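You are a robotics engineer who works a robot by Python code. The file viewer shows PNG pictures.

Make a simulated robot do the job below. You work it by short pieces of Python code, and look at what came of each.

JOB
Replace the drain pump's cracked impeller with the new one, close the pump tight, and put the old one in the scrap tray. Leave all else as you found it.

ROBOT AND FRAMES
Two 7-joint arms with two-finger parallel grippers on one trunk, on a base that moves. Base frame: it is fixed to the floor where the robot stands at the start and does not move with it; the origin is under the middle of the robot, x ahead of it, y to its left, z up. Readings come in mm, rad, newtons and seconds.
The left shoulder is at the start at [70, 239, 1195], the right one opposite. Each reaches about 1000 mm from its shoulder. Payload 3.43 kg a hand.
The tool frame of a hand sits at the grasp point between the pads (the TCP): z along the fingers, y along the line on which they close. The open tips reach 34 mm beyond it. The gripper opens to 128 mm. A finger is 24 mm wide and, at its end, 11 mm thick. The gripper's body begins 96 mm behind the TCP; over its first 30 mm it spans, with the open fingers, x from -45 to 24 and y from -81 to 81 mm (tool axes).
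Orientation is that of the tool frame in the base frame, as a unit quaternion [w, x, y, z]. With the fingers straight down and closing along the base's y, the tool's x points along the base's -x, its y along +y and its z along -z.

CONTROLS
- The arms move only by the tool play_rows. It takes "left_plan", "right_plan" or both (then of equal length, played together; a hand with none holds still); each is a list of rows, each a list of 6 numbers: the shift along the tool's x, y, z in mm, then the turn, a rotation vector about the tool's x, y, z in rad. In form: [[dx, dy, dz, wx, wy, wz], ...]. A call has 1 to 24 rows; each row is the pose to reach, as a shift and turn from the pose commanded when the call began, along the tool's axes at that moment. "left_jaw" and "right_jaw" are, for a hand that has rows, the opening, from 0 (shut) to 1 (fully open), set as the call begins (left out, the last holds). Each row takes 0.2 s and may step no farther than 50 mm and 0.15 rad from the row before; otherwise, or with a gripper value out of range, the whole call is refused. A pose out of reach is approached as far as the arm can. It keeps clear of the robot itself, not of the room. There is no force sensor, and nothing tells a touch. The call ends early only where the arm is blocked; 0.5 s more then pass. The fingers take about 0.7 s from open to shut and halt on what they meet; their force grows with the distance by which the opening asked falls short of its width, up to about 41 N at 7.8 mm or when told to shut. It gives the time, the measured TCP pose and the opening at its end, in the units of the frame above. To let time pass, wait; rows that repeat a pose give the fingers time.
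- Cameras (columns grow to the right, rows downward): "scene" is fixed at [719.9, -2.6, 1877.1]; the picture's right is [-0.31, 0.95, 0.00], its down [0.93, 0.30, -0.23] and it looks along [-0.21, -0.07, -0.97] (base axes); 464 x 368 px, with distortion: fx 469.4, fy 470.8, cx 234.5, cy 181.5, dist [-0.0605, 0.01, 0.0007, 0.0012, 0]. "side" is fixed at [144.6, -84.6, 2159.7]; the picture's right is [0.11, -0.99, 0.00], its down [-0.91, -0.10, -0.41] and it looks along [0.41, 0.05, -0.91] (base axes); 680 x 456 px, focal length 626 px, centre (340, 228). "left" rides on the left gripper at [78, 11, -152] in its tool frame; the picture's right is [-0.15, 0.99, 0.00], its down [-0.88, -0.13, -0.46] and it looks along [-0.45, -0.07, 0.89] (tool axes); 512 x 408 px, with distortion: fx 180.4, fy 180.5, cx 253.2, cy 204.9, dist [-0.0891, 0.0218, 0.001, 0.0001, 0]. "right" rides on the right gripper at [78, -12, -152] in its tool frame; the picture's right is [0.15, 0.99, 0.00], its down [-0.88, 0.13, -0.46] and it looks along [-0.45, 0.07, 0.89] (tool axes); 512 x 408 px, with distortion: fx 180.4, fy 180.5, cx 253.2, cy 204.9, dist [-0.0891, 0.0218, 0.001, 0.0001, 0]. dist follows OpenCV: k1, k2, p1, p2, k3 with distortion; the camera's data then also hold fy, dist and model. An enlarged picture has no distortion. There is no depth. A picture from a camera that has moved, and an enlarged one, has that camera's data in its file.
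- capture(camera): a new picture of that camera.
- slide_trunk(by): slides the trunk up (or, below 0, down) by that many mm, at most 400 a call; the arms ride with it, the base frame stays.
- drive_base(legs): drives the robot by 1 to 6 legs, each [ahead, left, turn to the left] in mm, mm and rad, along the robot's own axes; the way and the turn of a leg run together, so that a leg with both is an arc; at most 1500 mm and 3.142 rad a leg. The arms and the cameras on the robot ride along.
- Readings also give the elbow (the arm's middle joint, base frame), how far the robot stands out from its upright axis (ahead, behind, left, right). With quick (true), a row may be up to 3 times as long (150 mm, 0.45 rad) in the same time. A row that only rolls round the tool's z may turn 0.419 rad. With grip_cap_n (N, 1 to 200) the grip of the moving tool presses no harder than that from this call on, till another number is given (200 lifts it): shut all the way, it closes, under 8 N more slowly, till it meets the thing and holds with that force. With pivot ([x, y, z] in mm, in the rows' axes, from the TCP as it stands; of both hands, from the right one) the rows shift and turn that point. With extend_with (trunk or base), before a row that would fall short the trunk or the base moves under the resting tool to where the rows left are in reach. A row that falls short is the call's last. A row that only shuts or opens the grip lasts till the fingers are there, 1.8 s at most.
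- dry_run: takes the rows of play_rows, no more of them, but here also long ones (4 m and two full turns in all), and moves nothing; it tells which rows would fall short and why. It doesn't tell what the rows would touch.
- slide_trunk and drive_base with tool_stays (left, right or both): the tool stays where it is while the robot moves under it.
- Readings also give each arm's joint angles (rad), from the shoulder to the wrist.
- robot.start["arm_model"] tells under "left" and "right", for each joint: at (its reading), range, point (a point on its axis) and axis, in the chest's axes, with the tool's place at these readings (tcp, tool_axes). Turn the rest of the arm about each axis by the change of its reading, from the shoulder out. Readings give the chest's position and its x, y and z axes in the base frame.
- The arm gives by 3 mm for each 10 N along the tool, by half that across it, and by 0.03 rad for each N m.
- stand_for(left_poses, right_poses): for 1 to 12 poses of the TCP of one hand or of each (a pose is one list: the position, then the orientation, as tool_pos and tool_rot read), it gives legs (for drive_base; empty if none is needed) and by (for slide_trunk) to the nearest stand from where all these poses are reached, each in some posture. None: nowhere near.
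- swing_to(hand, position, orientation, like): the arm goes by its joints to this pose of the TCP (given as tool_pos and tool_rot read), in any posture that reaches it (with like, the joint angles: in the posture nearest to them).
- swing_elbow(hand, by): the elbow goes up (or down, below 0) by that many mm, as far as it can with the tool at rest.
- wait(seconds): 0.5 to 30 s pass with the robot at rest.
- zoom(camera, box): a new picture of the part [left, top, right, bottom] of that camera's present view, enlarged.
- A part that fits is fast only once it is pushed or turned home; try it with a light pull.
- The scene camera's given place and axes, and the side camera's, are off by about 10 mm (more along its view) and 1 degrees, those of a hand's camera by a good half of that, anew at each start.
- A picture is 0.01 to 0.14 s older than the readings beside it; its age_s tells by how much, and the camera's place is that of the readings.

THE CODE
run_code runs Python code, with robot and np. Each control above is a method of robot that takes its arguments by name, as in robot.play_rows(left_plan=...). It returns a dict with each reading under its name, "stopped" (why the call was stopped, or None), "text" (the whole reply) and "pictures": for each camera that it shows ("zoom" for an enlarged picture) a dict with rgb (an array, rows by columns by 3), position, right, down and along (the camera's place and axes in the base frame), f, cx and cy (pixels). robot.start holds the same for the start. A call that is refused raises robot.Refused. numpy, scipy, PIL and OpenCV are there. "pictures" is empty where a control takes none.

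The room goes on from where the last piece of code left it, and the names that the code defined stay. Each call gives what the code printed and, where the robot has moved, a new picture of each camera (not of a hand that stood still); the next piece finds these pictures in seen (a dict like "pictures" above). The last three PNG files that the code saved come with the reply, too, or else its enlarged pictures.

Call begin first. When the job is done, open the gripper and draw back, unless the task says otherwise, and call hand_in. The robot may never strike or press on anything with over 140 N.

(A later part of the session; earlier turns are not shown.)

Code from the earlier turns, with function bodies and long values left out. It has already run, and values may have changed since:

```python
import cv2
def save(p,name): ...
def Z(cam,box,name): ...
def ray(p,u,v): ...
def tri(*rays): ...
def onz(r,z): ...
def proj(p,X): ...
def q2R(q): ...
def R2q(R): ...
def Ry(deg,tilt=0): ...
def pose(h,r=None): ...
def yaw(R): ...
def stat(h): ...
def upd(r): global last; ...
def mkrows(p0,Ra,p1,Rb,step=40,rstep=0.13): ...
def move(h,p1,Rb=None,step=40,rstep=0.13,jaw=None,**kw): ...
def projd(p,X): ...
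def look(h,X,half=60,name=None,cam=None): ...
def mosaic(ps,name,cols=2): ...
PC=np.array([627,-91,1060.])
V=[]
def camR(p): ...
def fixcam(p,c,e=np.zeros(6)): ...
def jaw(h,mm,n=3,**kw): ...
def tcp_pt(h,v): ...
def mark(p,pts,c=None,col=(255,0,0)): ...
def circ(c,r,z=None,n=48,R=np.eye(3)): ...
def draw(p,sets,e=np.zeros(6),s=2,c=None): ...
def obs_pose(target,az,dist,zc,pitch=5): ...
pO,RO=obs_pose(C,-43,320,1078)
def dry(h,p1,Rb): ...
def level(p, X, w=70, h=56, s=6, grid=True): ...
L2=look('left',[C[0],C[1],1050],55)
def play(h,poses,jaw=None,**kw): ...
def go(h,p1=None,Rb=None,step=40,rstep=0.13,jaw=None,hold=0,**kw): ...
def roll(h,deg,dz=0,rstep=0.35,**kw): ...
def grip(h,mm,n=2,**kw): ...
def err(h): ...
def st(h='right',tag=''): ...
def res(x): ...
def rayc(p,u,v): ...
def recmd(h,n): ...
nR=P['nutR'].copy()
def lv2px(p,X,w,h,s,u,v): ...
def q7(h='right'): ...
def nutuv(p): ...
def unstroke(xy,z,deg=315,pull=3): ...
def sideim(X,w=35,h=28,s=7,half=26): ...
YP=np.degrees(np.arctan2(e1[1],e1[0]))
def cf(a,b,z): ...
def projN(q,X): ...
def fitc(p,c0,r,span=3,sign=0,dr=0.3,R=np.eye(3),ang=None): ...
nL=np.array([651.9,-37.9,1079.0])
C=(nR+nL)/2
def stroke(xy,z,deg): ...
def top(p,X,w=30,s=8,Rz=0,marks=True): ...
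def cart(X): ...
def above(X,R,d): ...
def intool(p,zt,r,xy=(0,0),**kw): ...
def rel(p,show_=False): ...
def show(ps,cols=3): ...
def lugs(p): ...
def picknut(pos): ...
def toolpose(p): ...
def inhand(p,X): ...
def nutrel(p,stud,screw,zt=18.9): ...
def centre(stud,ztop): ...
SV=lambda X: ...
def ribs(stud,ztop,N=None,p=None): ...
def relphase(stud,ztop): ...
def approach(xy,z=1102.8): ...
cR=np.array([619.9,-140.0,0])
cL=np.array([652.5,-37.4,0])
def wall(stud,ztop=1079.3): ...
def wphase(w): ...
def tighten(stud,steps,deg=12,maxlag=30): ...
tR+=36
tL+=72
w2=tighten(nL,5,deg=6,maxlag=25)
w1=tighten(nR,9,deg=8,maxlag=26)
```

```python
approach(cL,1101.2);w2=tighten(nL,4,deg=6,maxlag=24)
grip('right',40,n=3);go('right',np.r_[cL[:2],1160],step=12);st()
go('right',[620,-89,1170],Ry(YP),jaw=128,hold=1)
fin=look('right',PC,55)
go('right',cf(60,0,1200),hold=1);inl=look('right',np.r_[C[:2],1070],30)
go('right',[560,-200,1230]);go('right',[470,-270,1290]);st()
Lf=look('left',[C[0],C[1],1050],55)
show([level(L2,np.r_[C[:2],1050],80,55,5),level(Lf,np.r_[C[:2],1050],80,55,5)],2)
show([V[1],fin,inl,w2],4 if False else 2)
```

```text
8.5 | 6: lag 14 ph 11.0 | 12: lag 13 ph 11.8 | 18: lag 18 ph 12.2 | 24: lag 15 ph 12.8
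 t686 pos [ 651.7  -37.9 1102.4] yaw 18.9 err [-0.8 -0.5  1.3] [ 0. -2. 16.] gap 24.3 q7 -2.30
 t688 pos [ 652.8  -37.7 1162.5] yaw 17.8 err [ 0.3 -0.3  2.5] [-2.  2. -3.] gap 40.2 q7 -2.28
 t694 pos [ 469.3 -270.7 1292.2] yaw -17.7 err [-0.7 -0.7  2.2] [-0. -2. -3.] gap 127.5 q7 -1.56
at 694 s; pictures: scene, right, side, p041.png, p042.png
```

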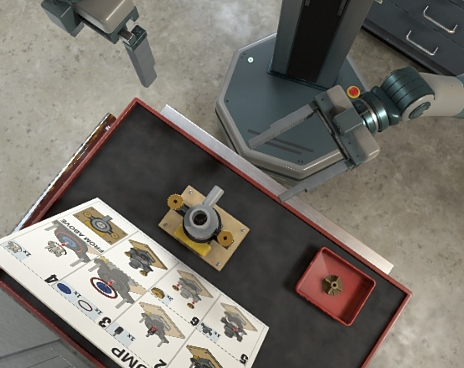

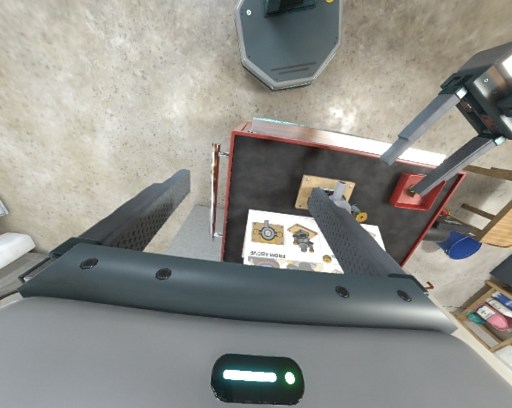

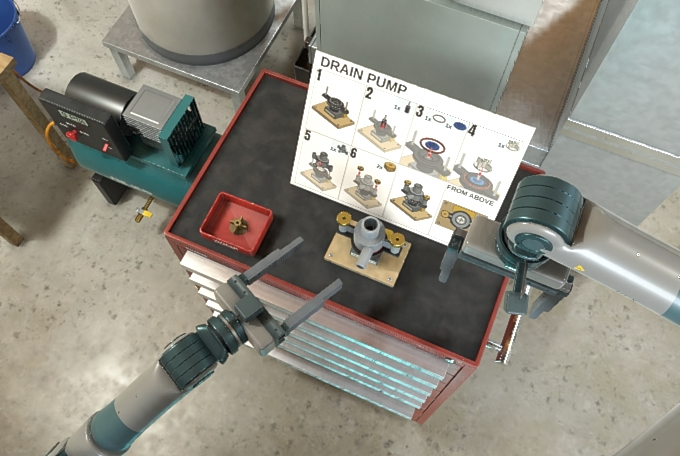

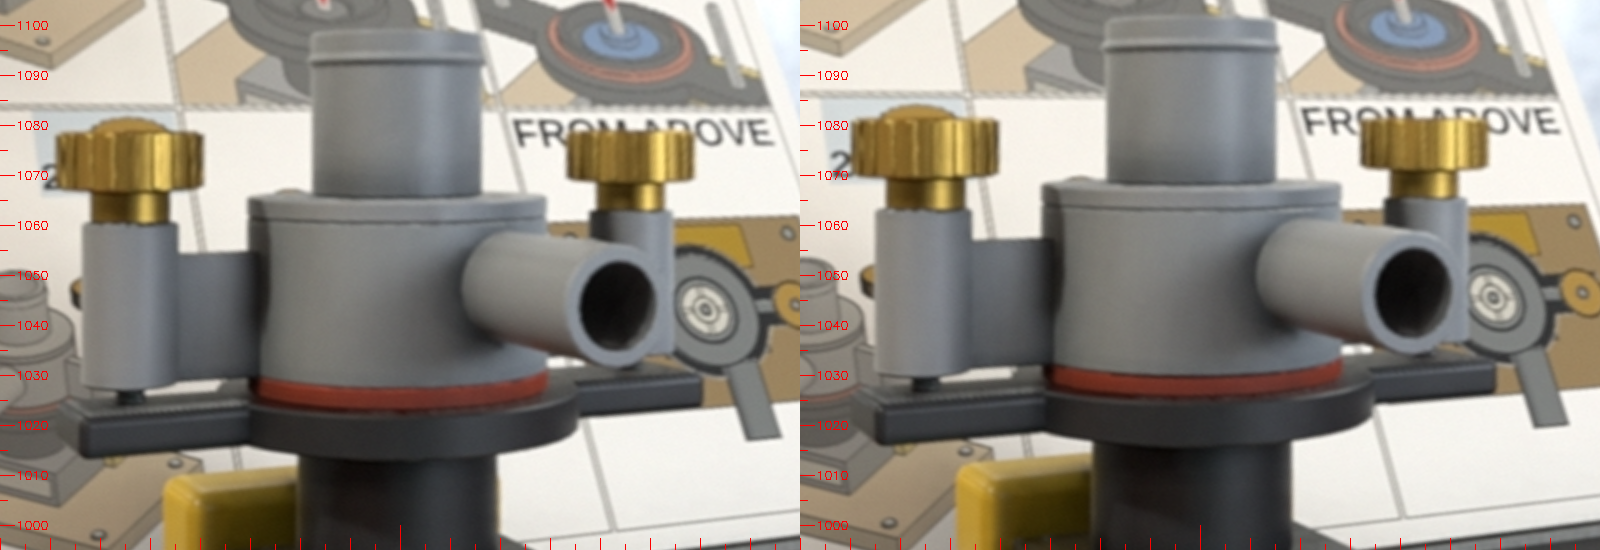

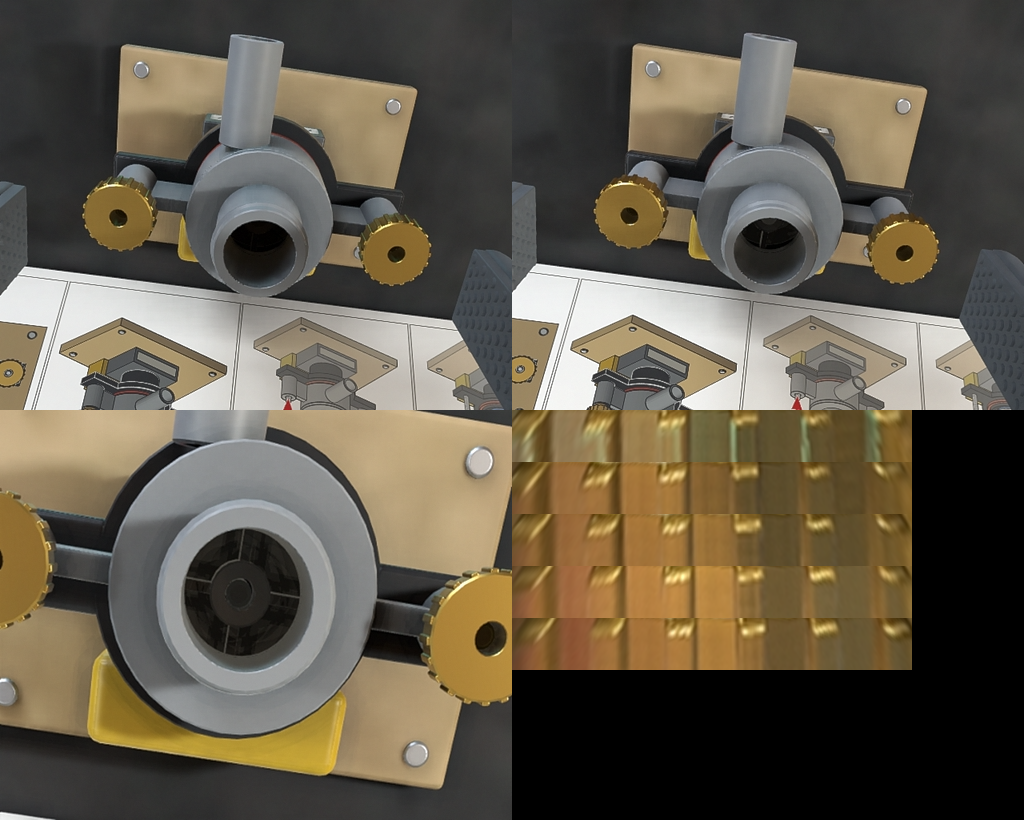

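```python
def shift(A,B,box):
    l,t,r,b=box;ga=cv2.cvtColor(A,cv2.COLOR_RGB2GRAY).astype('f');gb=cv2.cvtColor(B,cv2.COLOR_RGB2GRAY).astype('f')
    m=cv2.matchTemplate(gb[t-45:b+45,l-45:r+45],ga[t:b,l:r],cv2.TM_CCOEFF_NORMED);_,v,_,(x_,y_)=cv2.minMaxLoc(m);return (x_-45)/10,-(y_-45)/10,round(v,2)
out=[]
for nm,X in (('L',nL),('R',nR)):
    A=level(L2,np.r_[X[:2],1050],25,42,10,False);B=level(Lf,np.r_[X[:2],1050],25,42,10,False);out+=[A,B]
    print(nm,'nut/lug joint',shift(A,B,(170,240,320,350)),'flange',shift(A,B,(170,650,330,750)))
show(out,4)
go('left',[580,120,1160],RO);go('left',[590,190,1200],Ry(-43),jaw=128);go('left',[500,400,1320],Ry(0));st('left')
r=robot.zoom(camera='side',box=[160,60,550,370]);show(r['pictures']['zoom'])
```

```text
L nut/lug joint (-1.0, 2.6, 0.99) flange (-2.0, 2.7, 0.99)
R nut/lug joint (-1.1, 2.5, 0.98) flange (-1.5, 2.5, 1.0)
 t701 pos [ 501.3  401.4 1320.2] yaw 0.0 err [1.3 1.4 0.2] [ 6. -2. -0.] gap 128.0 q7 -2.29
at 701 s; pictures: scene, left, side, p043.png, p044.png
```

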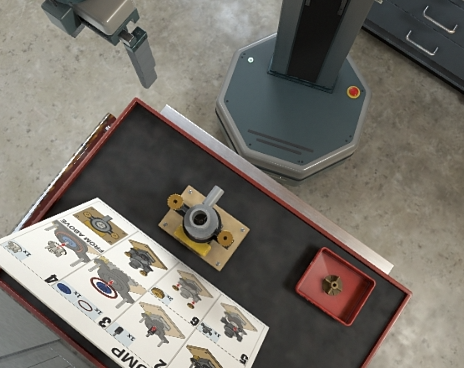

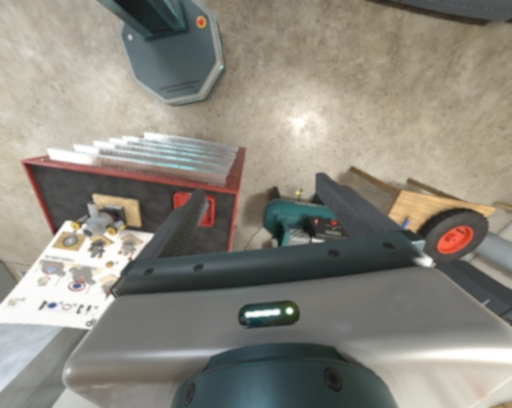

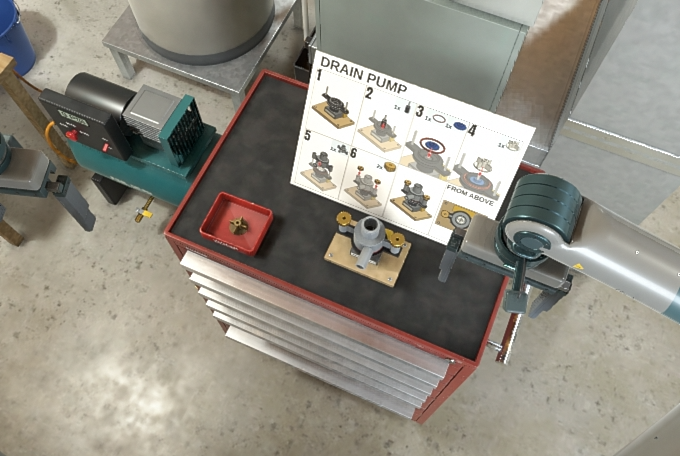

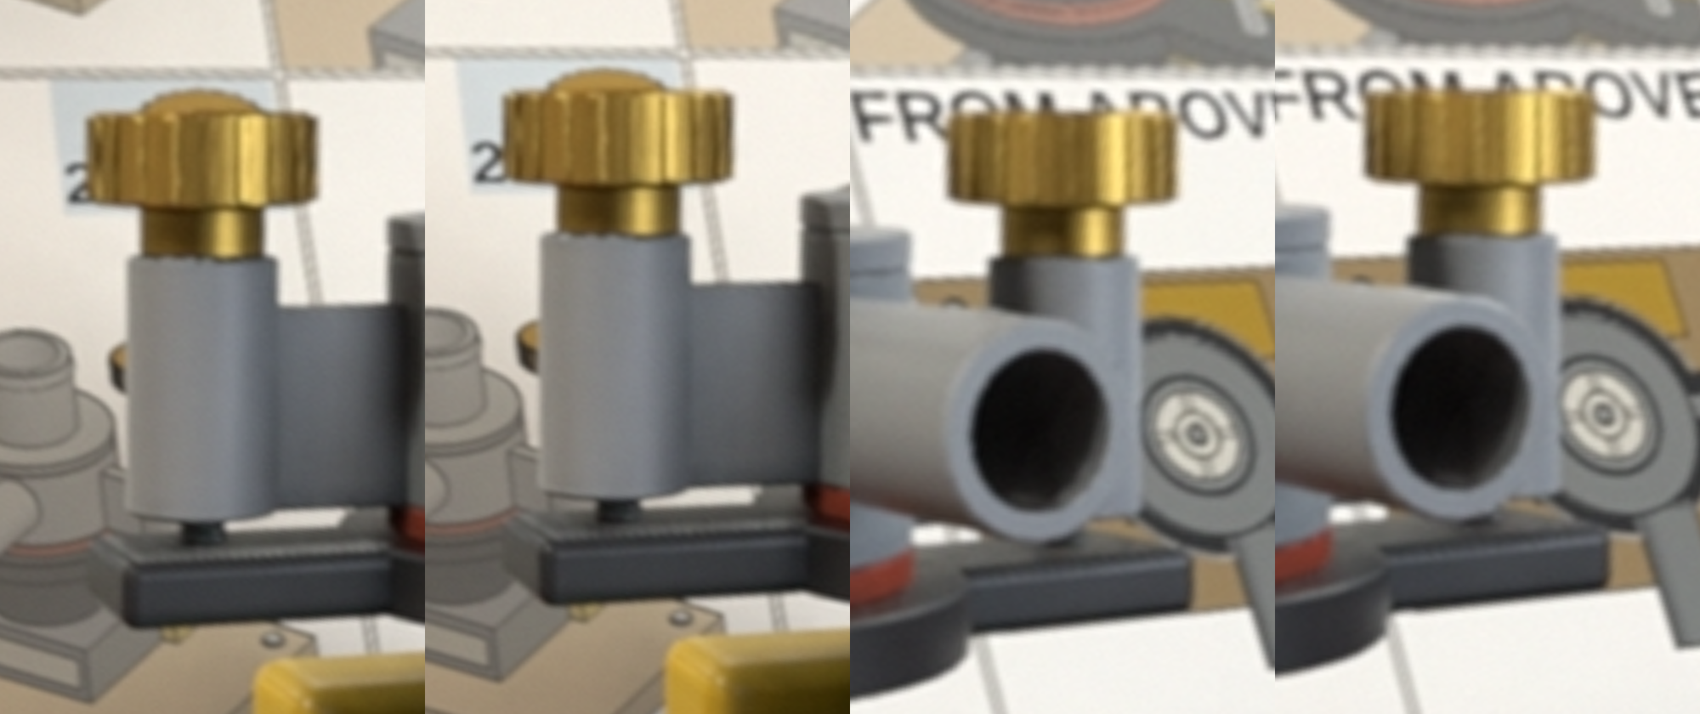

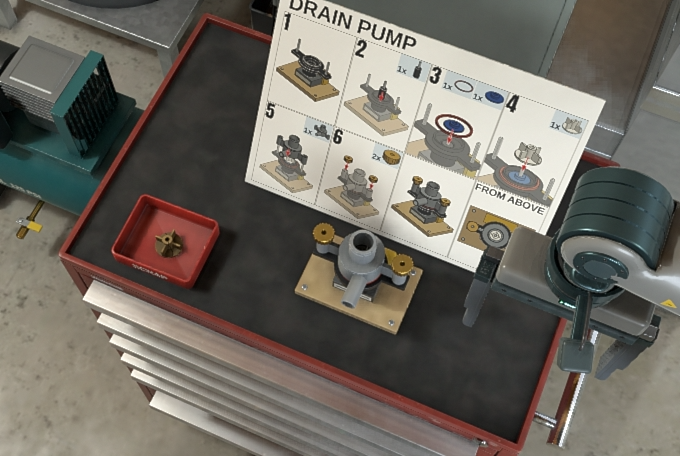

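Request:
hand_in()

```text
Handed in.
```

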